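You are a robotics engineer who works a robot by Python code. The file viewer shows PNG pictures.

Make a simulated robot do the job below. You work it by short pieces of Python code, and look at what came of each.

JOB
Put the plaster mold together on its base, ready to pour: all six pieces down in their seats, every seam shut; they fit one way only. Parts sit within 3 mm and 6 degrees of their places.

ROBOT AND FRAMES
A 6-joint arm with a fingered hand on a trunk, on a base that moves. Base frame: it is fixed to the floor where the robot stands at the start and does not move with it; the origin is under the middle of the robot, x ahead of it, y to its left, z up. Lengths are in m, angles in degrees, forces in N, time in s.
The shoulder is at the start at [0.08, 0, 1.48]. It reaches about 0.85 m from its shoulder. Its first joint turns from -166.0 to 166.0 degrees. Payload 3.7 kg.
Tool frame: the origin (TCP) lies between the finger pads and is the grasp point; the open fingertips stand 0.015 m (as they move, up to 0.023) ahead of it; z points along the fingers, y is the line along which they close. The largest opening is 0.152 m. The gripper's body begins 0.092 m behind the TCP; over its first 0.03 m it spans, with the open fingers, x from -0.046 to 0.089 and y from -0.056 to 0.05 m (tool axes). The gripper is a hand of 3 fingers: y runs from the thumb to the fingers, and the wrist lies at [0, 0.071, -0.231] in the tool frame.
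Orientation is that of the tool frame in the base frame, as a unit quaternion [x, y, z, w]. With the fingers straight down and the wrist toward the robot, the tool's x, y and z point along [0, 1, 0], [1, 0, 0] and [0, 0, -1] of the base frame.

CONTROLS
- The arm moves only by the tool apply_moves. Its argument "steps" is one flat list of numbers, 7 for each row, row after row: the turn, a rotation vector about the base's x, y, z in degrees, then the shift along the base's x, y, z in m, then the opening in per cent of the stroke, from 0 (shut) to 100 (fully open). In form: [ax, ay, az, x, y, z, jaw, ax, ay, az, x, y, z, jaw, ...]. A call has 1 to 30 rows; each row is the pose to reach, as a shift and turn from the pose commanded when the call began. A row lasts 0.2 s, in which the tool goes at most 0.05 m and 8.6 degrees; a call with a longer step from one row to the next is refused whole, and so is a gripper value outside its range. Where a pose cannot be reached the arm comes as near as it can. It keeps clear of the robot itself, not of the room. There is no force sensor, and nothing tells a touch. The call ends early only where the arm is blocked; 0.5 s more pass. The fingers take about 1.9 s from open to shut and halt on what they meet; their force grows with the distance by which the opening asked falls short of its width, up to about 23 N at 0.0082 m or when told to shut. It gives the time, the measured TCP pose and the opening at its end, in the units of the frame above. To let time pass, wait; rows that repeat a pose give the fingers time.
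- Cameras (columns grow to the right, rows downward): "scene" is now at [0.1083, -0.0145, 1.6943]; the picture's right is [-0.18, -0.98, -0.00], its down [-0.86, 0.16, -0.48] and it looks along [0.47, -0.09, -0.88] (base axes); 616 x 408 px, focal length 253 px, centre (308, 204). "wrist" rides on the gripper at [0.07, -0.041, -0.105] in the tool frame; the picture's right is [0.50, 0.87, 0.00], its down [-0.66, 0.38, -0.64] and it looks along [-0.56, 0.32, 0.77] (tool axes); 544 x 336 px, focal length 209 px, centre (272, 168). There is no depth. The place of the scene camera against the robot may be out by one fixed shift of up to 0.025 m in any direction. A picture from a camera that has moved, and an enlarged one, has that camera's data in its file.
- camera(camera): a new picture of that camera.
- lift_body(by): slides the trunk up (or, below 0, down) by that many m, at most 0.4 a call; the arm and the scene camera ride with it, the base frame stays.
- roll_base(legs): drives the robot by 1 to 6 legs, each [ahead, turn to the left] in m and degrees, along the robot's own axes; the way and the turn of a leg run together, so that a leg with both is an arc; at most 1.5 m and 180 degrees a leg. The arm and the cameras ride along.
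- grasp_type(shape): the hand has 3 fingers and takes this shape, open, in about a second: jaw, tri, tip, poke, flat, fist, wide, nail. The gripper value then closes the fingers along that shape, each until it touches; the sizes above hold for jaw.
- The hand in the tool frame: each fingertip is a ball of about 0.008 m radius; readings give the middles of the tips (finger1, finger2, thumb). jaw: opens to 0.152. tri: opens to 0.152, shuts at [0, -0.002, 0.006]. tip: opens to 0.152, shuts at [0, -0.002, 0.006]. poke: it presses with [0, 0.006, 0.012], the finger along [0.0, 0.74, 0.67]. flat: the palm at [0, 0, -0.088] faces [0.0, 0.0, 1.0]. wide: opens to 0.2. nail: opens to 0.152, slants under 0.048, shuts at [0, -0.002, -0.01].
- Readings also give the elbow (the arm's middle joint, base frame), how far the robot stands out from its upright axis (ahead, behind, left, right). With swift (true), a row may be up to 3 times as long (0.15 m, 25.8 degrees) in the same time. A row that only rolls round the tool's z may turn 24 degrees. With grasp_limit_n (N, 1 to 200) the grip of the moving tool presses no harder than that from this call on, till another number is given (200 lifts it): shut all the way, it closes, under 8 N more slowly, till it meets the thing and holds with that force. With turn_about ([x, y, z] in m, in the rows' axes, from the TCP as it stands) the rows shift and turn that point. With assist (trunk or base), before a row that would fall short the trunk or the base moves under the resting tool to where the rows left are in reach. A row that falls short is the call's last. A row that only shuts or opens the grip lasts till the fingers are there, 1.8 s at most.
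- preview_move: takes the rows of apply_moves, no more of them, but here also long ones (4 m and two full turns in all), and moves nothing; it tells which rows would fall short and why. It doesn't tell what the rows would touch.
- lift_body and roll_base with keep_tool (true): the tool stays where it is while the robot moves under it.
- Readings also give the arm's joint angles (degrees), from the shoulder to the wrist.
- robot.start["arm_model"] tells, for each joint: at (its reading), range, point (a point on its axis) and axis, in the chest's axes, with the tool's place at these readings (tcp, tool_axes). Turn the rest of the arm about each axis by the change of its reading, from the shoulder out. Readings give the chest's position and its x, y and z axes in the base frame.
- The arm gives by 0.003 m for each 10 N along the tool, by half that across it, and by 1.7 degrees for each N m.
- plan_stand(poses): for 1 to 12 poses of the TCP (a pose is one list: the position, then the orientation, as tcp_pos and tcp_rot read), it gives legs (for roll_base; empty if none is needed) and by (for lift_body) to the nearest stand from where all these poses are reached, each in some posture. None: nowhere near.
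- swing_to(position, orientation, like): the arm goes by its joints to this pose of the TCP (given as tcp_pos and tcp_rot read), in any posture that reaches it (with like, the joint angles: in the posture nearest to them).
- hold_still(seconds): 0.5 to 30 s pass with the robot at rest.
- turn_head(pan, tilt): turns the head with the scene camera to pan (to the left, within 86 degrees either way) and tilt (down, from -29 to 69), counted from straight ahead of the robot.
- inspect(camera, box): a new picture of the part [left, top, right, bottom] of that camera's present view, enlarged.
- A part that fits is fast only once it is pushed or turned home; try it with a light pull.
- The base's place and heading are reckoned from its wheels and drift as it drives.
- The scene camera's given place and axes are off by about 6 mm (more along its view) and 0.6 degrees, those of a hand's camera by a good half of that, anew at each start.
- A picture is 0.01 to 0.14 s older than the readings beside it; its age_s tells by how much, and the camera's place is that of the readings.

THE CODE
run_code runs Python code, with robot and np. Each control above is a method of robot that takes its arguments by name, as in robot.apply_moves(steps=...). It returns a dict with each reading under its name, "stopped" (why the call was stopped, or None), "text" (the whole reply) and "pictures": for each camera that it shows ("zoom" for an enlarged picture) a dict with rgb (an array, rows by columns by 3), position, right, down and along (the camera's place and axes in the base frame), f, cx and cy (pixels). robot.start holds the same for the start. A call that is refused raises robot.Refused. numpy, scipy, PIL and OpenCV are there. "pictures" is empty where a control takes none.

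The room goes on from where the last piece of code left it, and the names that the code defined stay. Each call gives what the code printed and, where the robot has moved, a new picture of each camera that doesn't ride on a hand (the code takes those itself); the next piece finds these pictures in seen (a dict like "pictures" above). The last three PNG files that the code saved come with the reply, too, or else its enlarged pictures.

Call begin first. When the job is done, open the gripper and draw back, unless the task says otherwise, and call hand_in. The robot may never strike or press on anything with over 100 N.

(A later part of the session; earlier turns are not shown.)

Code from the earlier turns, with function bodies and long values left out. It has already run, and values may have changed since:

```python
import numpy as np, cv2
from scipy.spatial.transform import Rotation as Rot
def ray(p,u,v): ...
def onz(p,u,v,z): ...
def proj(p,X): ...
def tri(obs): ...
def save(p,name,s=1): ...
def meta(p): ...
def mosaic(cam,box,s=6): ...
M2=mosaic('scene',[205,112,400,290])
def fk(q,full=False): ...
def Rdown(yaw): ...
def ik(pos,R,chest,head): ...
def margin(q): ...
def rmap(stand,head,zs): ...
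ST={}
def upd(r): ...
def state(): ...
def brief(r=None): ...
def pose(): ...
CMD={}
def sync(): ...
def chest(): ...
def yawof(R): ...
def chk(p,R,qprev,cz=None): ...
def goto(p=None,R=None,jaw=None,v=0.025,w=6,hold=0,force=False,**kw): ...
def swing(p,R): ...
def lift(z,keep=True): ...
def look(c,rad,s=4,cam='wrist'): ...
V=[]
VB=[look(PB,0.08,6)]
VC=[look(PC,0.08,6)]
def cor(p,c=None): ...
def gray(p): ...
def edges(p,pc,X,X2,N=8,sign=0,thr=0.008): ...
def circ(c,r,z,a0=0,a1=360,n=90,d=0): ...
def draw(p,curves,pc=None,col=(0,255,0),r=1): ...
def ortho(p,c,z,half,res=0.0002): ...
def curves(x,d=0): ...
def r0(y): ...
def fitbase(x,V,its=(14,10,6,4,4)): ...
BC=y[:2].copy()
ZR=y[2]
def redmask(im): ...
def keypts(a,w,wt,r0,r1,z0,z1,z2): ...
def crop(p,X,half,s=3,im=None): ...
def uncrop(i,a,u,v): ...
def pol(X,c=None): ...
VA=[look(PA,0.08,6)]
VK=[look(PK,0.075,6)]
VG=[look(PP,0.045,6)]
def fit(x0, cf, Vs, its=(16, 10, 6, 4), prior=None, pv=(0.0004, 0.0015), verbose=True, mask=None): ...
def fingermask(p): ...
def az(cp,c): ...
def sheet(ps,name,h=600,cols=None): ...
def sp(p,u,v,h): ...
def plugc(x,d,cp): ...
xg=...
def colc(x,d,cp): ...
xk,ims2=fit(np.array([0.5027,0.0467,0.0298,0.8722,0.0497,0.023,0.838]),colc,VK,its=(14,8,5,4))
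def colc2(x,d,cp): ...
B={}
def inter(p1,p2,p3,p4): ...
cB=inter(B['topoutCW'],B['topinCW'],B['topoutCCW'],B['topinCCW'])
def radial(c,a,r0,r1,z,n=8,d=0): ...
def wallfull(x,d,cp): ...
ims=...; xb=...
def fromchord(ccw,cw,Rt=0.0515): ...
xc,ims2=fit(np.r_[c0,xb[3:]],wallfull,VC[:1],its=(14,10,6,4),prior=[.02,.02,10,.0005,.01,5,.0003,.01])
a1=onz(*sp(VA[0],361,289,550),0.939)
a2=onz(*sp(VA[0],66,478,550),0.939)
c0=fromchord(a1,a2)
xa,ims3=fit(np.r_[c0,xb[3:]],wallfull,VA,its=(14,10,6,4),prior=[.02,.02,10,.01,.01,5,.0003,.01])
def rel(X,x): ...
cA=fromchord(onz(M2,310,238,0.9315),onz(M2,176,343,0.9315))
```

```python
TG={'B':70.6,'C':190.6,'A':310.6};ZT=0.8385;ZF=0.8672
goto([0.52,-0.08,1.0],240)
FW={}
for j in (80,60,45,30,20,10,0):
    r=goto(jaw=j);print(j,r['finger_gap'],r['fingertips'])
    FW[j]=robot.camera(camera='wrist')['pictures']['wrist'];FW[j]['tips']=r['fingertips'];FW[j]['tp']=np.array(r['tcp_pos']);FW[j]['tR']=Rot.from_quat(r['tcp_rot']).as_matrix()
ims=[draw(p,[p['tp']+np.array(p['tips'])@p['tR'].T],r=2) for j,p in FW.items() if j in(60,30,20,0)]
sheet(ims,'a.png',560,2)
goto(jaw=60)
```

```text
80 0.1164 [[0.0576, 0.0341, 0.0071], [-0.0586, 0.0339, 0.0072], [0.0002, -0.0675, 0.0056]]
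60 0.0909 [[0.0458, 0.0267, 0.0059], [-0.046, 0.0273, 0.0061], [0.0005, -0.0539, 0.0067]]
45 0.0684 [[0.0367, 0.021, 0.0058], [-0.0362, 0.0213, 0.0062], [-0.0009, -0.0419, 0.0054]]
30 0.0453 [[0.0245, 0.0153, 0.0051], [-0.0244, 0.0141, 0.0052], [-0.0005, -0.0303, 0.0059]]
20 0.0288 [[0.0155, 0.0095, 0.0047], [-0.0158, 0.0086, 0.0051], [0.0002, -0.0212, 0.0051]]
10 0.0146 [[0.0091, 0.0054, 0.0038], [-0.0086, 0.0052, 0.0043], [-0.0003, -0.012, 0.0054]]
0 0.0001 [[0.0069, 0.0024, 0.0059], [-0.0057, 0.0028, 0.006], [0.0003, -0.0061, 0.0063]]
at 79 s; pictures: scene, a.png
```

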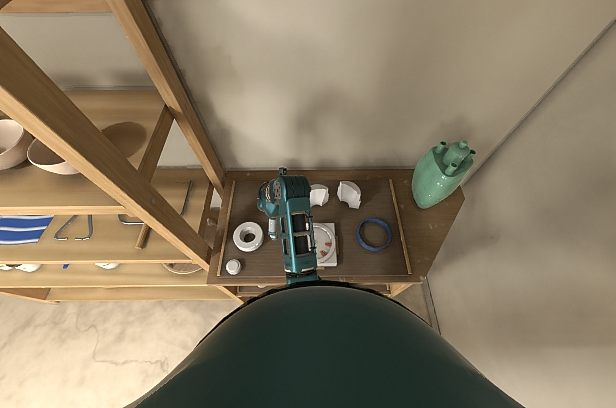

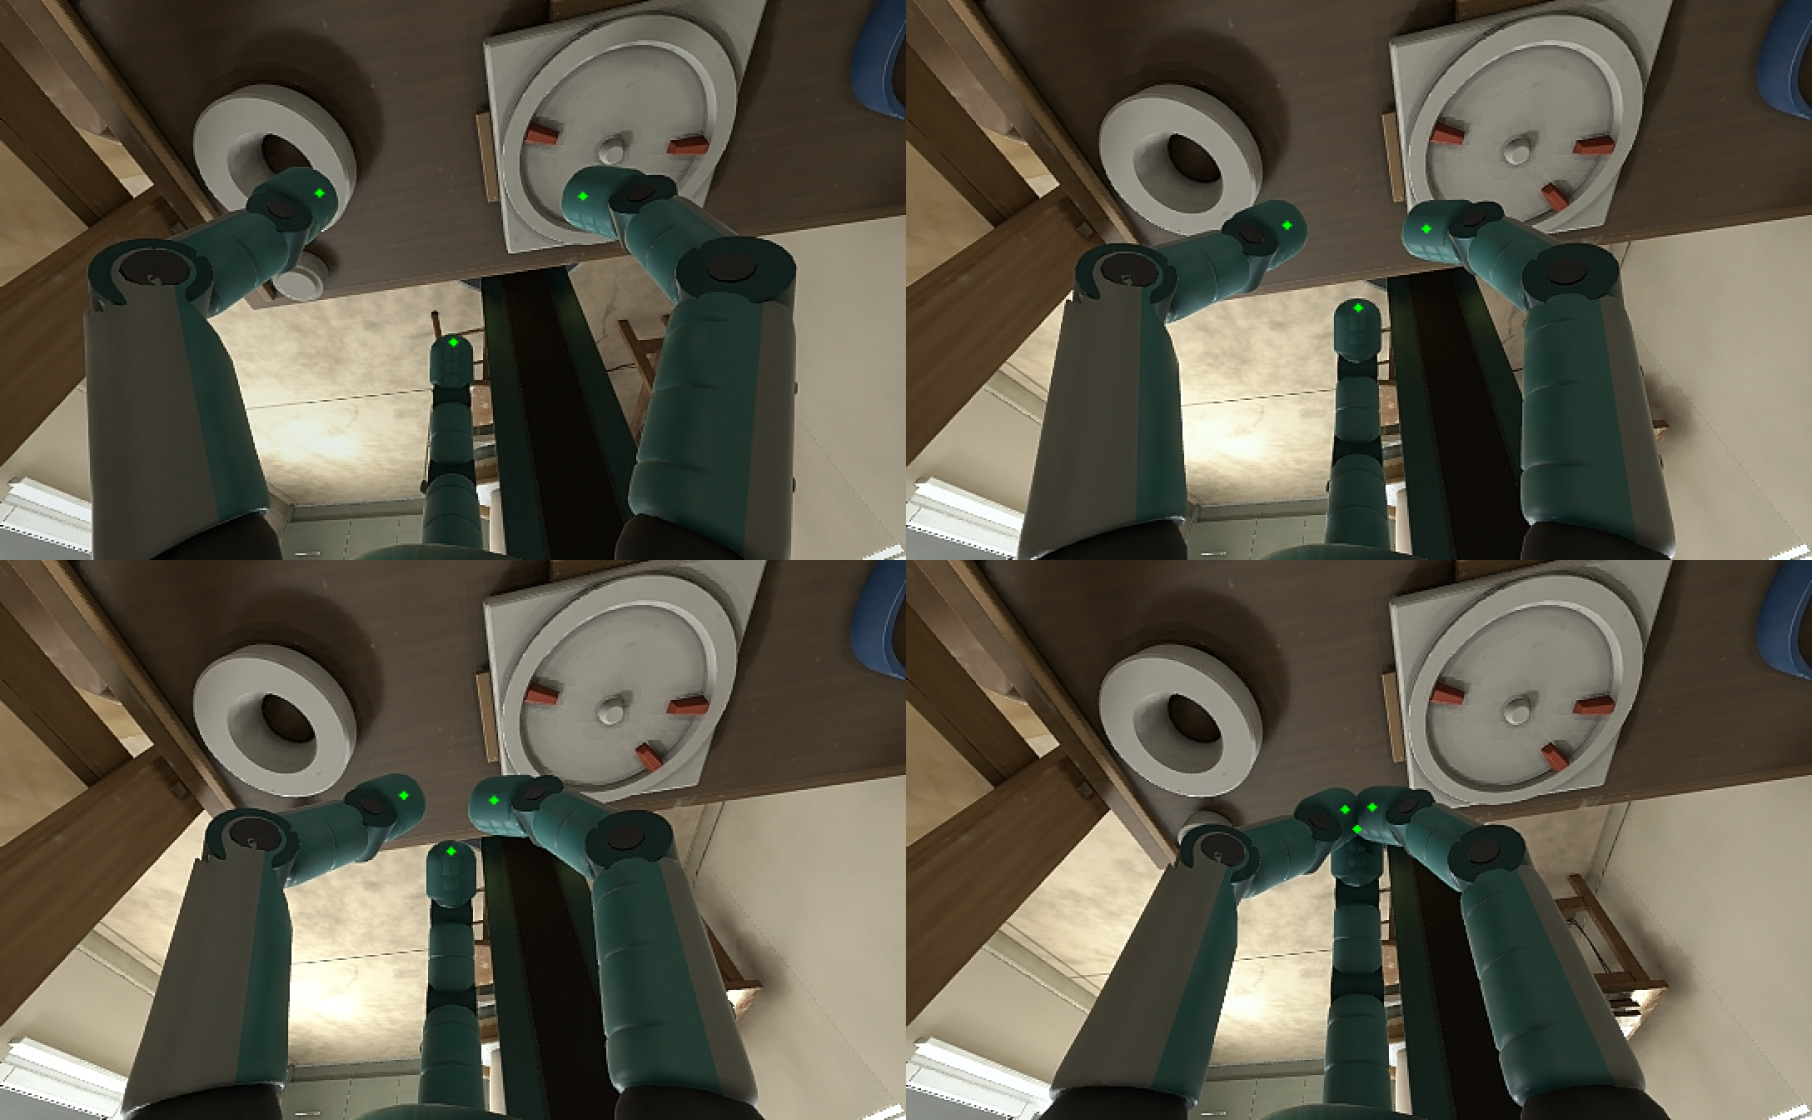

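```python
X,e=tri([sp(VG[0],1260-1127,440,550),sp(VG[1],94,748-400,400),sp(VG[4],1612-1404,738-400,400)]);print('batten inner bottom',X,e)
X2,e=tri([sp(VG[0],1247-1127,481,550),sp(VG[1],84,768-400,400),sp(VG[4],1604-1404,772-400,400)]);print('batten inner top',X2,e)
n=np.array([-np.sin(np.radians(10.6)),np.cos(np.radians(10.6))]);print((X[:2]-xg[:2])@n,(X2[:2]-xg[:2])@n)
def yawmap(p,cz=None):
    c,h=chest();c=list(c)
    if cz:c[2]=cz
    ok=[]
    for yaw in range(0,360,2):
        s=[q for q in ik(p,Rdown(yaw).as_matrix(),c,h) if q[5]<0]
        if s and margin(s[0])>2: ok.append(yaw)
    runs=np.split(ok,np.where(np.diff(ok)>2)[0]+1)
    return [(int(r[0]),int(r[-1])) for r in runs if len(r)]
for cz in (1.478,1.44,1.40,1.36,1.32):
    print('trunk',cz)
    for k,p in dict(plug=[*xg[:2],0.857],plughi=[*xg[:2],0.93],base=[*BC,0.885],basehi=[*BC,0.96],basehi2=[*BC,1.08],A=[0.645,-0.04,0.93],B=[0.708,-0.16,0.93],C=[0.738,-0.3,0.93],Bhi=[0.708,-0.16,1.0],Chi=[0.738,-0.3,1.0]).items(): print('  ',k,yawmap(p,cz),end='')
    print()
```

```text
batten inner bottom [0.3512 0.107  0.8372] [[2.3, 1.1], [-4.8, -2.5], [1.6, 0.2]]
batten inner top [0.3507 0.1074 0.8432] [[1.7, 0.4], [-3.8, -2.0], [1.3, 0.6]]
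0.046870209868867356 0.047382855213078244
trunk 1.478
   plug [(0, 226), (240, 358)]   plughi [(122, 224), (242, 344)]   base [(62, 182), (196, 316)]   basehi [(92, 180), (198, 286)]   basehi2 [(126, 176), (202, 252)]   A [(130, 194), (210, 274)]   B [(142, 182), (196, 236)]   C []   Bhi [(110, 180), (198, 268)]   Chi [(118, 166), (182, 232)]
trunk 1.44
   plug [(0, 2), (104, 226), (240, 358)]   plughi [(136, 224), (242, 330)]   base [(80, 180), (196, 298)]   basehi [(102, 178), (198, 274)]   basehi2 [(142, 174), (204, 236)]   A [(112, 194), (210, 292)]   B [(122, 180), (196, 256)]   C [(132, 168), (182, 216)]   Bhi [(96, 180), (198, 280)]   Chi [(104, 166), (184, 246)]
trunk 1.4
   plug [(124, 224), (242, 342)]   plughi [(146, 222), (242, 320)]   base [(92, 180), (198, 284)]   basehi [(114, 178), (200, 264)]   basehi2 []   A [(96, 194), (212, 308)]   B [(106, 180), (198, 270)]   C [(114, 166), (182, 234)]   Bhi [(86, 178), (198, 292)]   Chi [(94, 164), (184, 256)]
trunk 1.36
   plug [(138, 224), (242, 328)]   plughi [(158, 222), (244, 308)]   base [(104, 178), (198, 274)]   basehi [(126, 176), (202, 252)]   basehi2 []   A [(82, 192), (212, 324)]   B [(94, 178), (198, 284)]   C [(102, 166), (184, 248)]   Bhi [(76, 178), (200, 300)]   Chi [(86, 164), (186, 264)]
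trunk 1.32
   plug [(148, 222), (244, 318)]   plughi [(170, 220), (246, 296)]   base [(114, 178), (200, 262)]   basehi [(142, 174), (204, 236)]   basehi2 []   A [(100, 192), (214, 306)]   B [(84, 178), (200, 294)]   C [(92, 164), (184, 258)]   Bhi [(90, 176), (200, 286)]   Chi [(80, 164), (186, 270)]
at 79 s; pictures: none, as the robot has not moved
```

```python
goto([0.46,0.0,0.97],248,jaw=44)
goto([*xg[:2],0.92],248);goto([*xg[:2],0.885],248,v=0.012);brief();print(ST['fingertips'])
p=look([*xg[:2],0.86],0.06,4)
x1,ims=fit(xg,plugc,[p],its=(10,6,4),prior=[.01,.01,1e-4,1e-4,1e-4,1e-4,1e-4,1e-4],pv=(1e-5,1e-5))
sheet(ims,'a.png',700)
```

```text
t 83.4 pos [0.3876, 0.0655, 0.8862] yaw -111.9 z [-0.002 -0.002 -1.   ] gap 0.0669 q [-39.9, 4.0, 0.0, 88.3, 14.4, -54.7, 157.3] stop None
[[0.0365, 0.0209, 0.0062], [-0.0358, 0.0208, 0.0058], [0.0003, -0.0416, 0.0064]]
fit [0.3882 0.0665 0.0167 0.8627 0.0231 0.8585 0.0234 0.839 ]
  view 0 n [38, 48, 25] mad [1.0, 1.2, 0.3] dp mm [ 0.  0. -0. -0. -0. -0.]
at 83 s; pictures: scene, a.png
```

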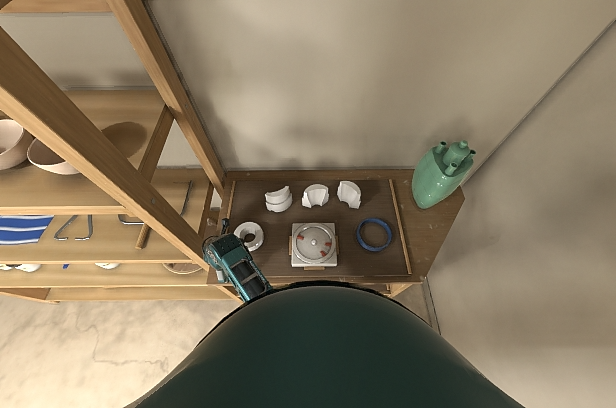

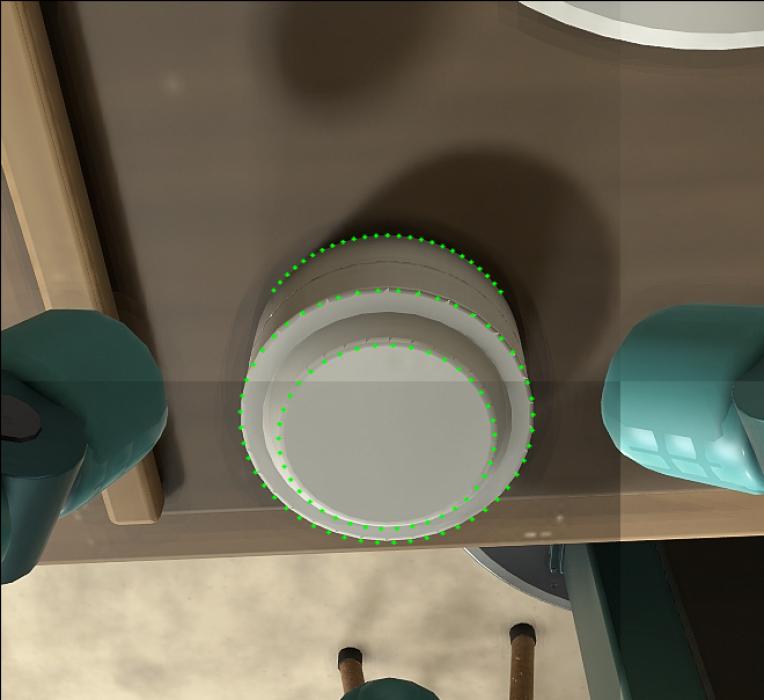

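```python
goto([0.3881,0.0665,0.866],248,v=0.008);brief()
p1=look([*xg[:2],0.86],0.07,3)
goto([0.3881,0.0665,0.857],248,v=0.004);brief();print(ST['fingertips'])
p2=look([*xg[:2],0.86],0.07,3)
sheet([p1,p2],'a.png',700)
```

```text
t 84.4 pos [0.3888, 0.0663, 0.8657] yaw -111.9 z [-0.002 -0.002 -1.   ] gap 0.0669 q [-39.8, 4.5, 0.0, 83.4, 15.3, -50.5, 155.8] stop None
t 85.2 pos [0.3876, 0.067, 0.8564] yaw -111.9 z [-0.002 -0.002 -1.   ] gap 0.0669 q [-39.9, 4.8, 0.0, 81.2, 15.7, -48.6, 155.2] stop None
[[0.0365, 0.0209, 0.0062], [-0.0358, 0.0208, 0.0058], [0.0003, -0.0416, 0.0064]]
at 85 s; pictures: scene, a.png
```

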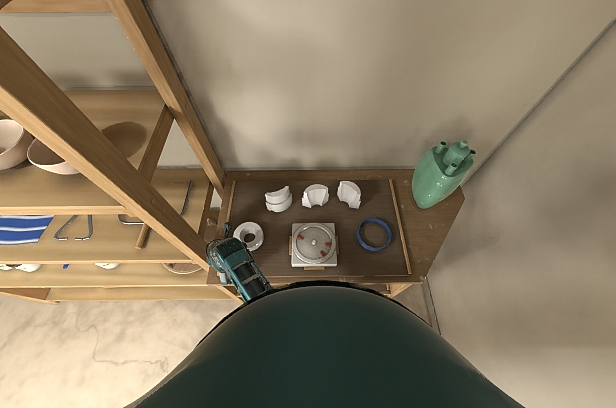

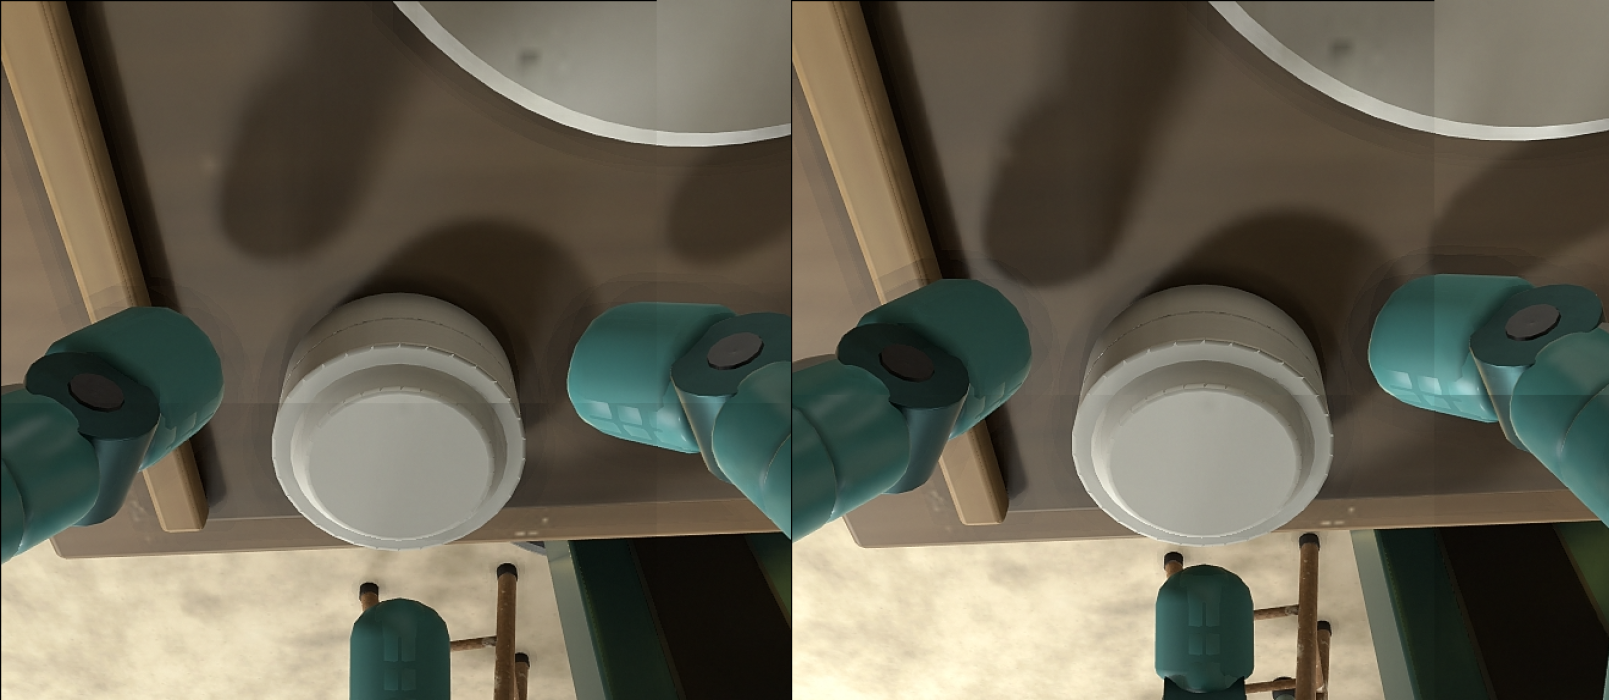

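```python
r=goto(jaw=0,grasp_limit_n=10);brief();print(ST['fingertips'])
def inhand(p,X): return p['tR'].T@(np.array(X)-p['tp'])
pg=look([*xg[:2],0.86],0.05,4)
x1,ims=fit(xg,plugc,[pg],its=(10,6,4),prior=[.01,.01,1e-4,1e-4,1e-4,1e-4,1e-4,1e-4],pv=(1e-5,1e-5))
print(inhand(pg,[*x1[:2],ZT]))
goto(CMD['p']+[0,0,0.03],v=0.008);brief();print(ST['fingertips'])
p2=look([*xg[:2],0.89],0.05,4)
x0=xg.copy();x0[[3,5,7]]+=p2['tp'][2]-pg['tp'][2]
x2,ims2=fit(x0,plugc,[p2],its=(10,6,4),prior=[.01,.01,1e-4,3e-3,1e-4,3e-3,1e-4,3e-3],pv=(1e-5,1e-5))
print(inhand(p2,[*x2[:2],x2[7]]))
sheet(ims+ims2,'a.png',700)
```

```text
t 86.8 pos [0.3876, 0.0671, 0.8564] yaw -111.9 z [-0.002 -0.002 -1.   ] gap 0.0438 q [-39.9, 4.8, 0.0, 81.2, 15.7, -48.6, 155.2] stop None
[[0.0251, 0.0142, 0.0056], [-0.0247, 0.0134, 0.0061], [0.0003, -0.0294, 0.0066]]
fit [0.3891 0.0669 0.0167 0.8627 0.0231 0.8585 0.0234 0.839 ]
  view 0 n [32, 32, 25] mad [1.4, 1.5, 0.2] dp mm [-0.  0. -0. -0. -0. -0.]
[ 0.0015 -0.0004  0.0179]
t 88.0 pos [0.3869, 0.0651, 0.8874] yaw -111.9 z [ 0. -0. -1.] gap 0.0437 q [-39.9, 3.9, 0.0, 88.9, 14.3, -55.1, 157.5] stop None
[[0.0251, 0.0142, 0.0056], [-0.0247, 0.0134, 0.0061], [0.0003, -0.0294, 0.0066]]
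fit [0.3881 0.0679 0.0168 0.8925 0.0232 0.8884 0.0234 0.8689]
  view 0 n [28, 24, 23] mad [1.2, 1.3, 0.4] dp mm [ 0.  0. -0. -0. -0. -0.]
[ 0.0001 -0.003   0.0185]
at 88 s; pictures: scene, a.png
```

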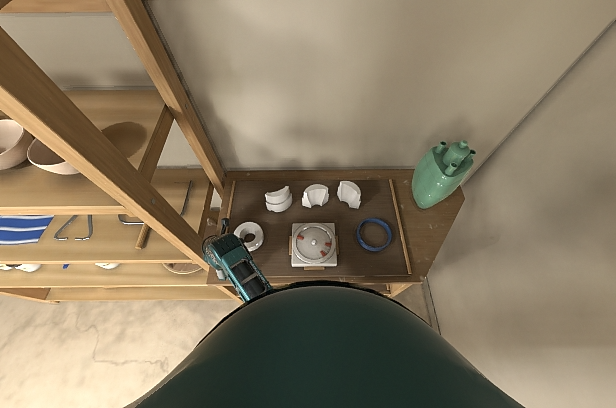

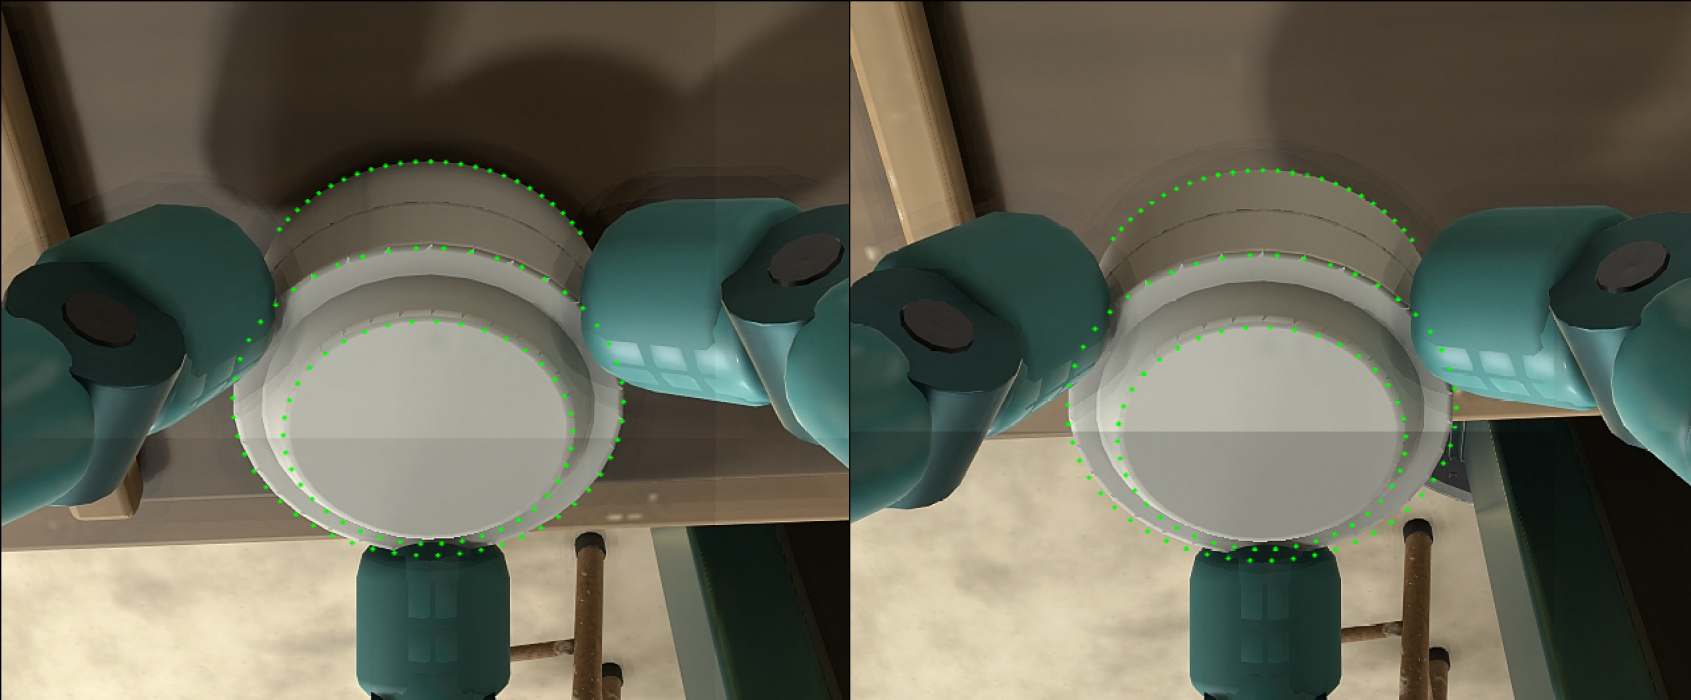

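```python
ms=[]
for p in V+VK+[p1,pg,p2]:
    M=np.array([p['right'],p['down'],p['along']]).T
    ms.append((p['tR'].T@(p['position']-p['tp']),p['tR'].T@M))
    print(ms[-1][0]*1000,np.degrees((Rot.from_matrix(ms[-1][1])*Rot.from_matrix(ms[0][1]).inv()).as_rotvec()))
state();brief()
```

```text
[  69.0922  -41.294  -106.3768] [0. 0. 0.]
[  69.2109  -40.5407 -105.9528] [ 0.0257  0.0587 -0.2004]
[  68.2933  -40.952  -105.1168] [-0.0864 -0.0873  0.0806]
[  70.6958  -40.3414 -106.4556] [ 0.0672 -0.0521 -0.2142]
[  70.7404  -41.026  -105.6458] [-0.0387 -0.0653 -0.0298]
[  70.3195  -43.9118 -106.4724] [-0.0539 -0.0208  0.034 ]
[  71.3141  -41.5326 -107.0553] [ 0.1083  0.0358 -0.1988]
[  70.3211  -40.7674 -104.7769] [-0.1413 -0.0913 -0.1399]
[  71.9715  -42.9189 -104.8918] [-0.0806 -0.076  -0.0087]
[  71.4688  -42.386  -107.0902] [-0.1341 -0.1224 -0.0857]
[  71.5762  -41.2193 -105.8962] [-0.0658 -0.0812 -0.0065]
[  71.5354  -40.078  -105.    ] [-0.1259 -0.0437 -0.0079]
[  69.212   -41.4252 -104.5411] [ 0.0163 -0.0069 -0.0267]
[  69.4165  -40.336  -105.9048] [ 0.114  -0.004   0.0432]
[  72.109   -40.3406 -105.9091] [ 0.0867 -0.0836  0.0344]
[  70.378   -43.1664 -104.    ] [-0.0484 -0.0409  0.1248]
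t 88.5 pos [0.3868, 0.0651, 0.8871] yaw -111.9 z [-0.    -0.002 -1.   ] gap 0.0437 q [-39.9, 3.9, 0.0, 88.8, 14.3, -55.1, 157.5] stop None
at 89 s; pictures: scene
```

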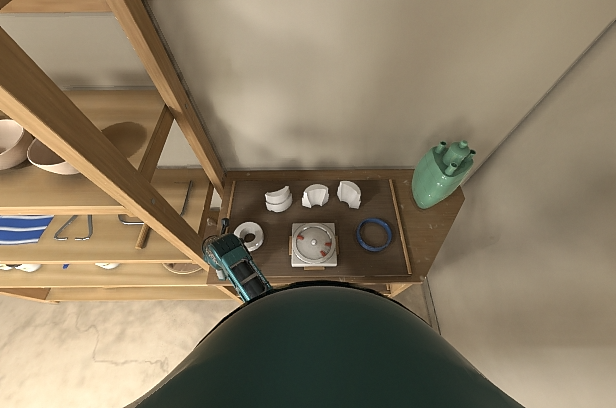

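```python
MP=np.mean([m[0] for m in ms],0);MR=Rot.from_matrix([m[1] for m in ms]).mean().as_matrix();print(MP,MR.T)
MP=np.array([0.0703,-0.0408,-0.1053])
src9='''
def atpose(p,pos,R):
    q=dict(p);Rm=R.as_matrix() if isinstance(R,Rot) else R
    q['position']=np.array(pos)+Rm@MP;q['right'],q['down'],q['along']=(Rm@MR).T;q['cp']=np.array(pos);q['cR']=Rm
    return q
def lookc(c,rad,s=4):
    p=look(c,rad,s);q=atpose(p,CMD['p'],CMD['R']);q['read']=p;return q
def basec(x,d,cp): return [circ(x,0.0740,x[2],n=120,d=d),circ(x,0.0627,x[2],n=120,d=d)]
'''
exec(src9)
cm=[([0.51,-0.21,0.99],140),([0.50,-0.22,0.99],170),([0.55,-0.29,0.99],150),([0.49,-0.21,0.98],110),([0.51,-0.17,0.95],110),([0.54,-0.2,0.99],225),([0.57,-0.18,0.99],250),([0.60,-0.18,1.0],220)]
for p,(pp,yy) in zip(V,cm):
    a,_=fit(np.r_[BC,ZR],basec,[atpose(p,pp,Rdown(yy))],its=(12,8,5,4),pv=(1e-5,1e-5),verbose=False)
    b,_=fit(np.r_[BC,ZR],basec,[p],its=(12,8,5,4),pv=(1e-5,1e-5),verbose=False)
    print('cmd',(a-np.r_[BC,ZR])*1000,'read',(b-np.r_[BC,ZR])*1000)
def plugt(x,d,cp):
    Rm=Rot.from_rotvec([x[3],x[4],0]).as_matrix();a=az(cp[0],cp[1])
    return [(X@Rm.T+x[:3]) for X in (circ([0,0],0.0166,0.0241,n=40,d=d),circ([0,0],0.0231,0.0200,n=50,d=d),circ([0,0],0.0234,0.0004,a-45,a+45,n=25,d=d))]
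ims=[]
for p in (pg,p2):
    q=atpose(p,[0,0,0],Rdown(248))
    a,im=fit(np.array([0,0,-0.018,0,0]),plugt,[q],its=(16,10,6,4),pv=(1e-5,1e-5),prior=[.01,.01,.01,.1,.1]);ims+=im
sheet(ims,'a.png',700)
```

```text
[ 0.0705 -0.0414 -0.1057] [[ 0.4996  0.8663  0.0002]
 [-0.6627  0.3824 -0.6439]
 [-0.5578  0.3215  0.7651]]
cmd [-0.8234 -1.277   0.0329] read [ 1.317  -0.6646 -0.3875]
cmd [-2.0703 -0.8687  0.0114] read [-0.7904  0.5173  0.2663]
cmd [-1.2754 -2.4298 -1.8221] read [0.6951 0.0439 0.9477]
cmd [-1.1249 -1.9481 -1.0218] read [-0.4289  0.289  -0.4348]
cmd [-1.7744 -1.6774 -0.1813] read [-0.6025  0.028  -0.3831]
cmd [-0.4749  0.3553  0.0235] read [-0.1422  0.9251  0.1876]
cmd [-1.6207 -1.6154 -1.1911] read [ 0.6009 -0.3437  0.807 ]
cmd [-1.4496 -0.0043 -1.4589] read [-0.5481 -0.7621 -1.4665]
fit [-0.0004  0.0004 -0.0195 -0.0079 -0.0059]
  view 0 n [35, 33, 25] mad [0.4, 0.4, 0.1] dp mm [ 0.  0. -0. -0. -0. -0.]
fit [-0.0005  0.0003 -0.0197 -0.0119 -0.0079]
  view 0 n [35, 32, 22] mad [0.5, 1.1, 0.1] dp mm [ 0.  0. -0. -0. -0. -0.]
at 89 s; pictures: a.png
```

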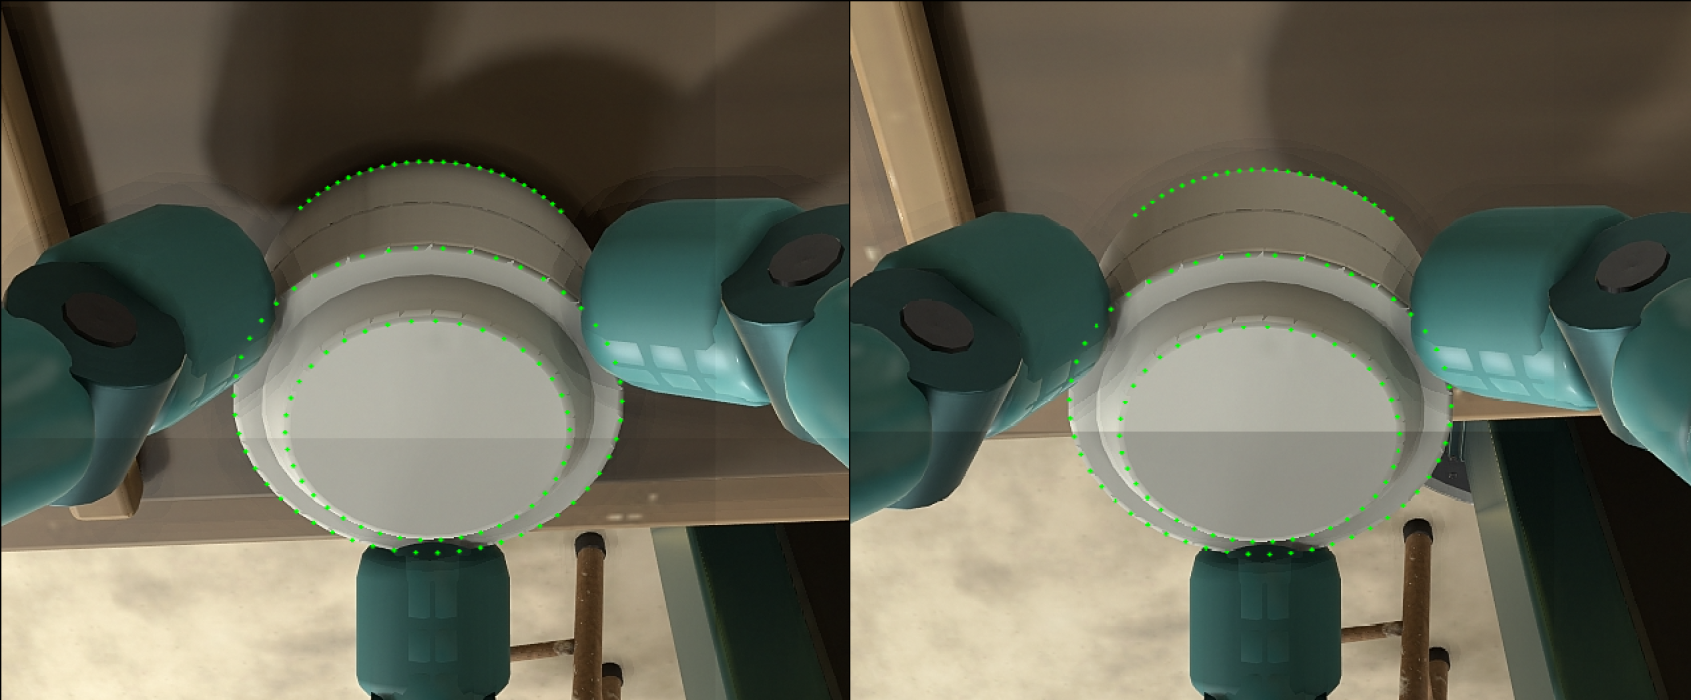

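```python
goto([0.39,0.06,0.935],250);goto([*BC,0.935],235);goto([*BC,0.902],235,v=0.008);brief()
def plugrel():
    q=lookc([*BC,0.88],0.1,4)
    b,im=fit(np.r_[BC,ZR],basec,[q],its=(14,8,5,4),pv=(1e-5,1e-5),prior=[.01,.01,.01])
    a,im2=fit(np.r_[CMD['p']-[0,0,0.0195],0,0],plugt,[q],its=(12,8,6,4),pv=(1e-5,1e-5),prior=[.01,.01,.003,.03,.03])
    print('plug bottom - seat (mm)',(a[:3]-np.r_[b[:2],b[2]-(ZR-ZF)])*1000)
    q2=dict(q);q2['rgb']=im[0]
    sheet([draw(q2,plugt(a,0,(cor(q)['position'],a)),col=(255,0,0))],'a.png',900)
    return a,b
a,b=plugrel()
```

```text
t 93.9 pos [0.5173, -0.1888, 0.9032] yaw -124.7 z [-0.004 -0.005 -1.   ] gap 0.0436 q [10.1, 4.2, 0.0, 91.8, 33.3, -73.9, 121.3] stop None
fit [ 0.516  -0.1894  0.8711]
  view 0 n [90, 84] mad [0.6, 0.4] dp mm [-0.  0. -0. -0.  0.  0.]
fit [ 0.5165 -0.1883  0.8825 -0.0064 -0.0008]
  view 0 n [36, 32, 25] mad [0.5, 0.4, 0.1] dp mm [ 0. -0.  0. -0. -0. -0.]
plug bottom - seat (mm) [ 0.5016  1.146  17.5858]
at 94 s; pictures: scene, a.png
```

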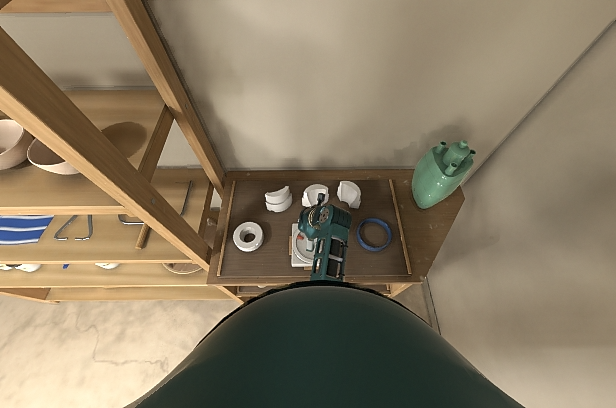

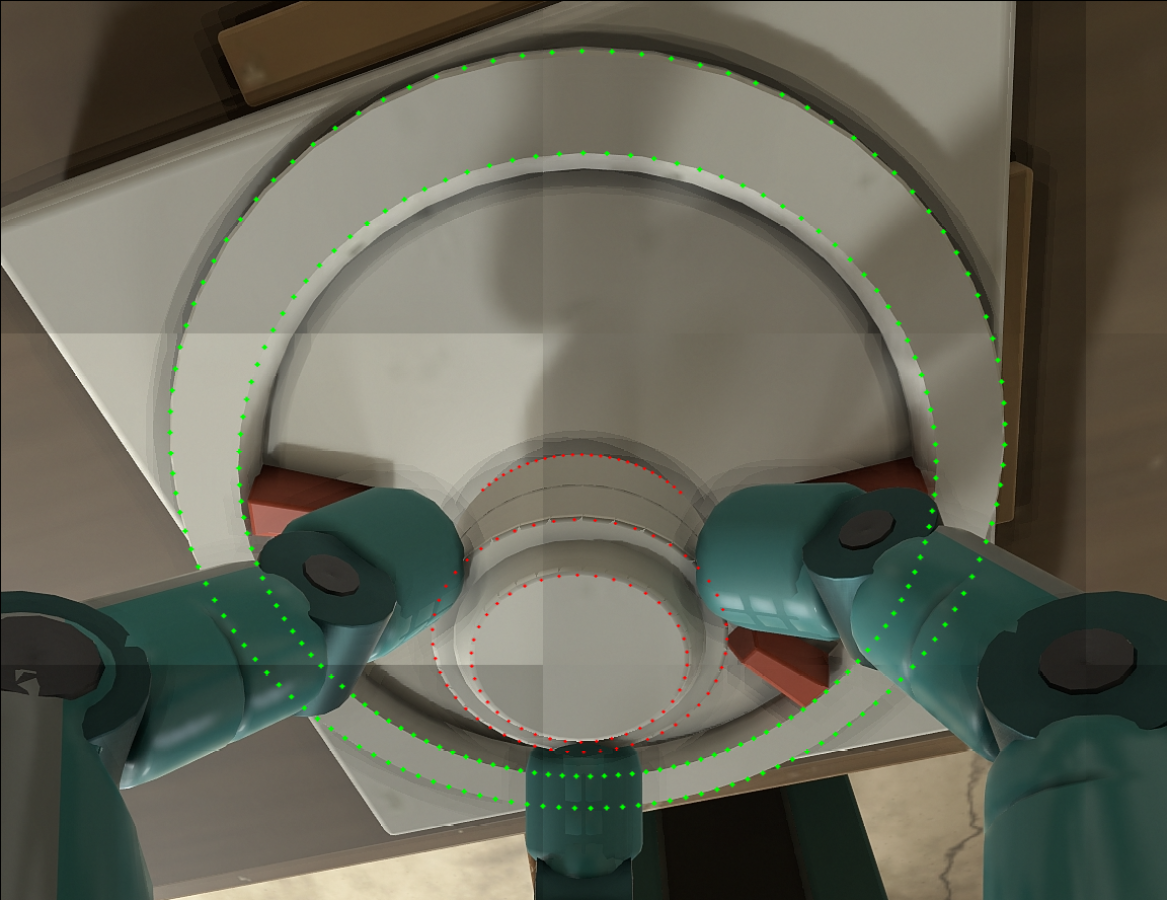

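```python
goto(CMD['p']+[-0.0005,-0.0011,-0.004],v=0.003);goto(CMD['p']+[0,0,-0.006],v=0.002);brief()
a,b=plugrel()
d=a[:3]-np.r_[b[:2],b[2]-(ZR-ZF)]
if np.linalg.norm(d[:2])<0.0015:
    goto(CMD['p']+[-d[0],-d[1],-0.005],v=0.0015);brief()
    a,b=plugrel()
```

```text
t 95.9 pos [0.5166, -0.1908, 0.8921] yaw -124.7 z [-0.004 -0.005 -1.   ] gap 0.0437 q [10.3, 4.3, 0.0, 89.4, 33.8, -72.1, 119.7] stop None
fit [ 0.5154 -0.1889  0.8717]
  view 0 n [84, 85] mad [0.5, 0.4] dp mm [-0.  0. -0. -0.  0.  0.]
fit [ 0.5159 -0.1892  0.8724 -0.0038 -0.0012]
  view 0 n [36, 31, 25] mad [0.5, 0.5, 0.3] dp mm [ 0.  0. -0. -0. -0. -0.]
plug bottom - seat (mm) [ 0.467  -0.3168  6.9019]
t 97.2 pos [0.5166, -0.1902, 0.8872] yaw -124.7 z [-0.003 -0.003 -1.   ] gap 0.0437 q [10.2, 4.2, 0.0, 88.5, 34.0, -71.2, 119.2] stop None
fit [ 0.5159 -0.1895  0.8715]
  view 0 n [88, 87] mad [0.6, 0.4] dp mm [-0.  0. -0. -0.  0.  0.]
fit [ 0.5154 -0.189   0.8675 -0.0078  0.0012]
  view 0 n [37, 32, 25] mad [0.5, 0.5, 0.2] dp mm [ 0. -0. -0.  0. -0. -0.]
plug bottom - seat (mm) [-0.5369  0.5535  2.145 ]
at 97 s; pictures: scene, a.png
```

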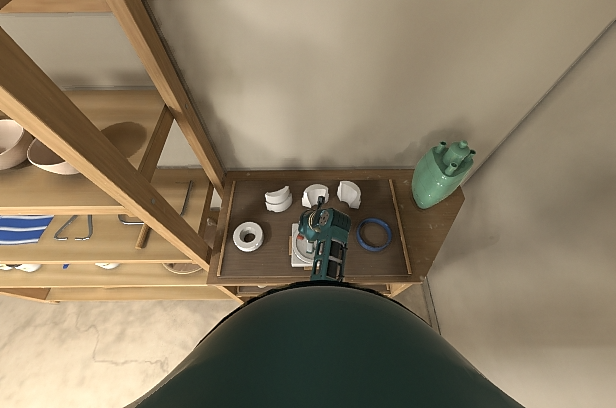

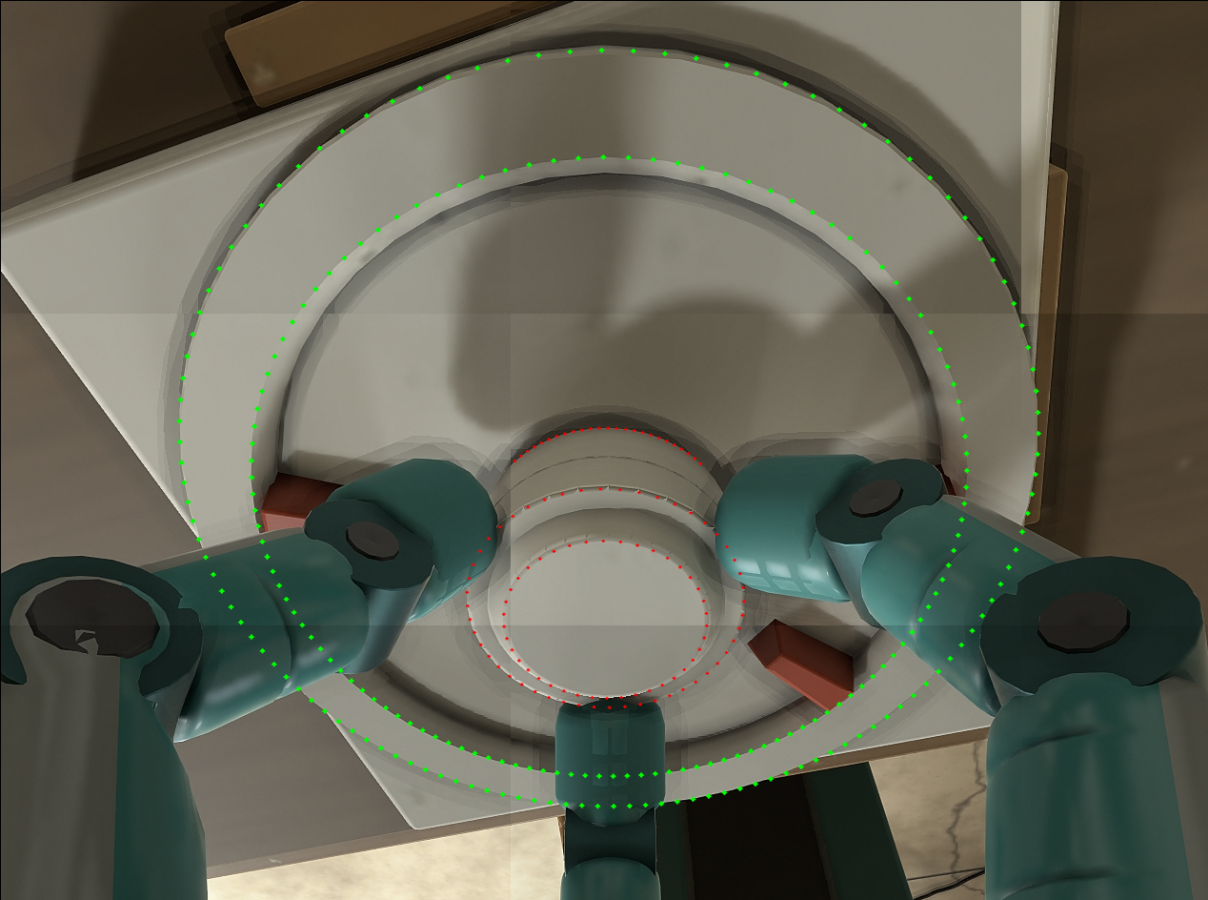

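```python
goto(CMD['p']+[0.0003,-0.0003,-0.003],v=0.001);brief()
a,b=plugrel()
goto(jaw=38);brief()
goto(CMD['p']+[0,0,0.03],v=0.008);goto(CMD['p']+[0,0,0.03],jaw=60)
q=lookc([*BC,0.88],0.1,4)
b,im=fit(np.r_[BC,ZR],basec,[q],its=(14,8,5,4),pv=(1e-5,1e-5),prior=[.01,.01,.01])
a,im2=fit(np.r_[b[:2],b[2]-(ZR-ZF),0,0],plugt,[q],its=(12,8,6,4),pv=(1e-5,1e-5),prior=[.01,.01,.003,.03,.03])
print('plug bottom - seat (mm)',(a[:3]-np.r_[b[:2],b[2]-(ZR-ZF)])*1000)
sheet(im2,'b.png',800)
```

```text
t 98.5 pos [0.5158, -0.1902, 0.8827] yaw -124.7 z [-0.003 -0.003 -1.   ] gap 0.0442 q [10.2, 4.3, 0.0, 87.8, 34.1, -70.6, 118.8] stop None
fit [ 0.5161 -0.1898  0.871 ]
  view 0 n [87, 86] mad [0.6, 0.4] dp mm [-0.  0. -0.  0.  0.  0.]
fit [ 0.5157 -0.1892  0.8646  0.0009 -0.0034]
  view 0 n [35, 32, 25] mad [0.6, 0.4, 0.2] dp mm [ 0. -0.  0. -0.  0.  0.]
plug bottom - seat (mm) [-0.4748  0.6591 -0.2276]
t 99.7 pos [0.5167, -0.1897, 0.8839] yaw -124.7 z [-0.004 -0.005 -1.   ] gap 0.0583 q [10.2, 4.3, 0.0, 87.7, 34.1, -70.6, 118.8] stop None
fit [ 0.5162 -0.1893  0.8718]
  view 0 n [101, 109] mad [0.5, 0.3] dp mm [-0.  0. -0.  0.  0.  0.]
fit [ 0.5156 -0.1886  0.8649  0.0028 -0.0054]
  view 0 n [38, 49, 24] mad [0.7, 0.3, 0.3] dp mm [ 0.  0. -0. -0.  0.  0.]
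plug bottom - seat (mm) [-0.5575  0.6822 -0.6423]
at 102 s; pictures: scene, a.png, b.png
```

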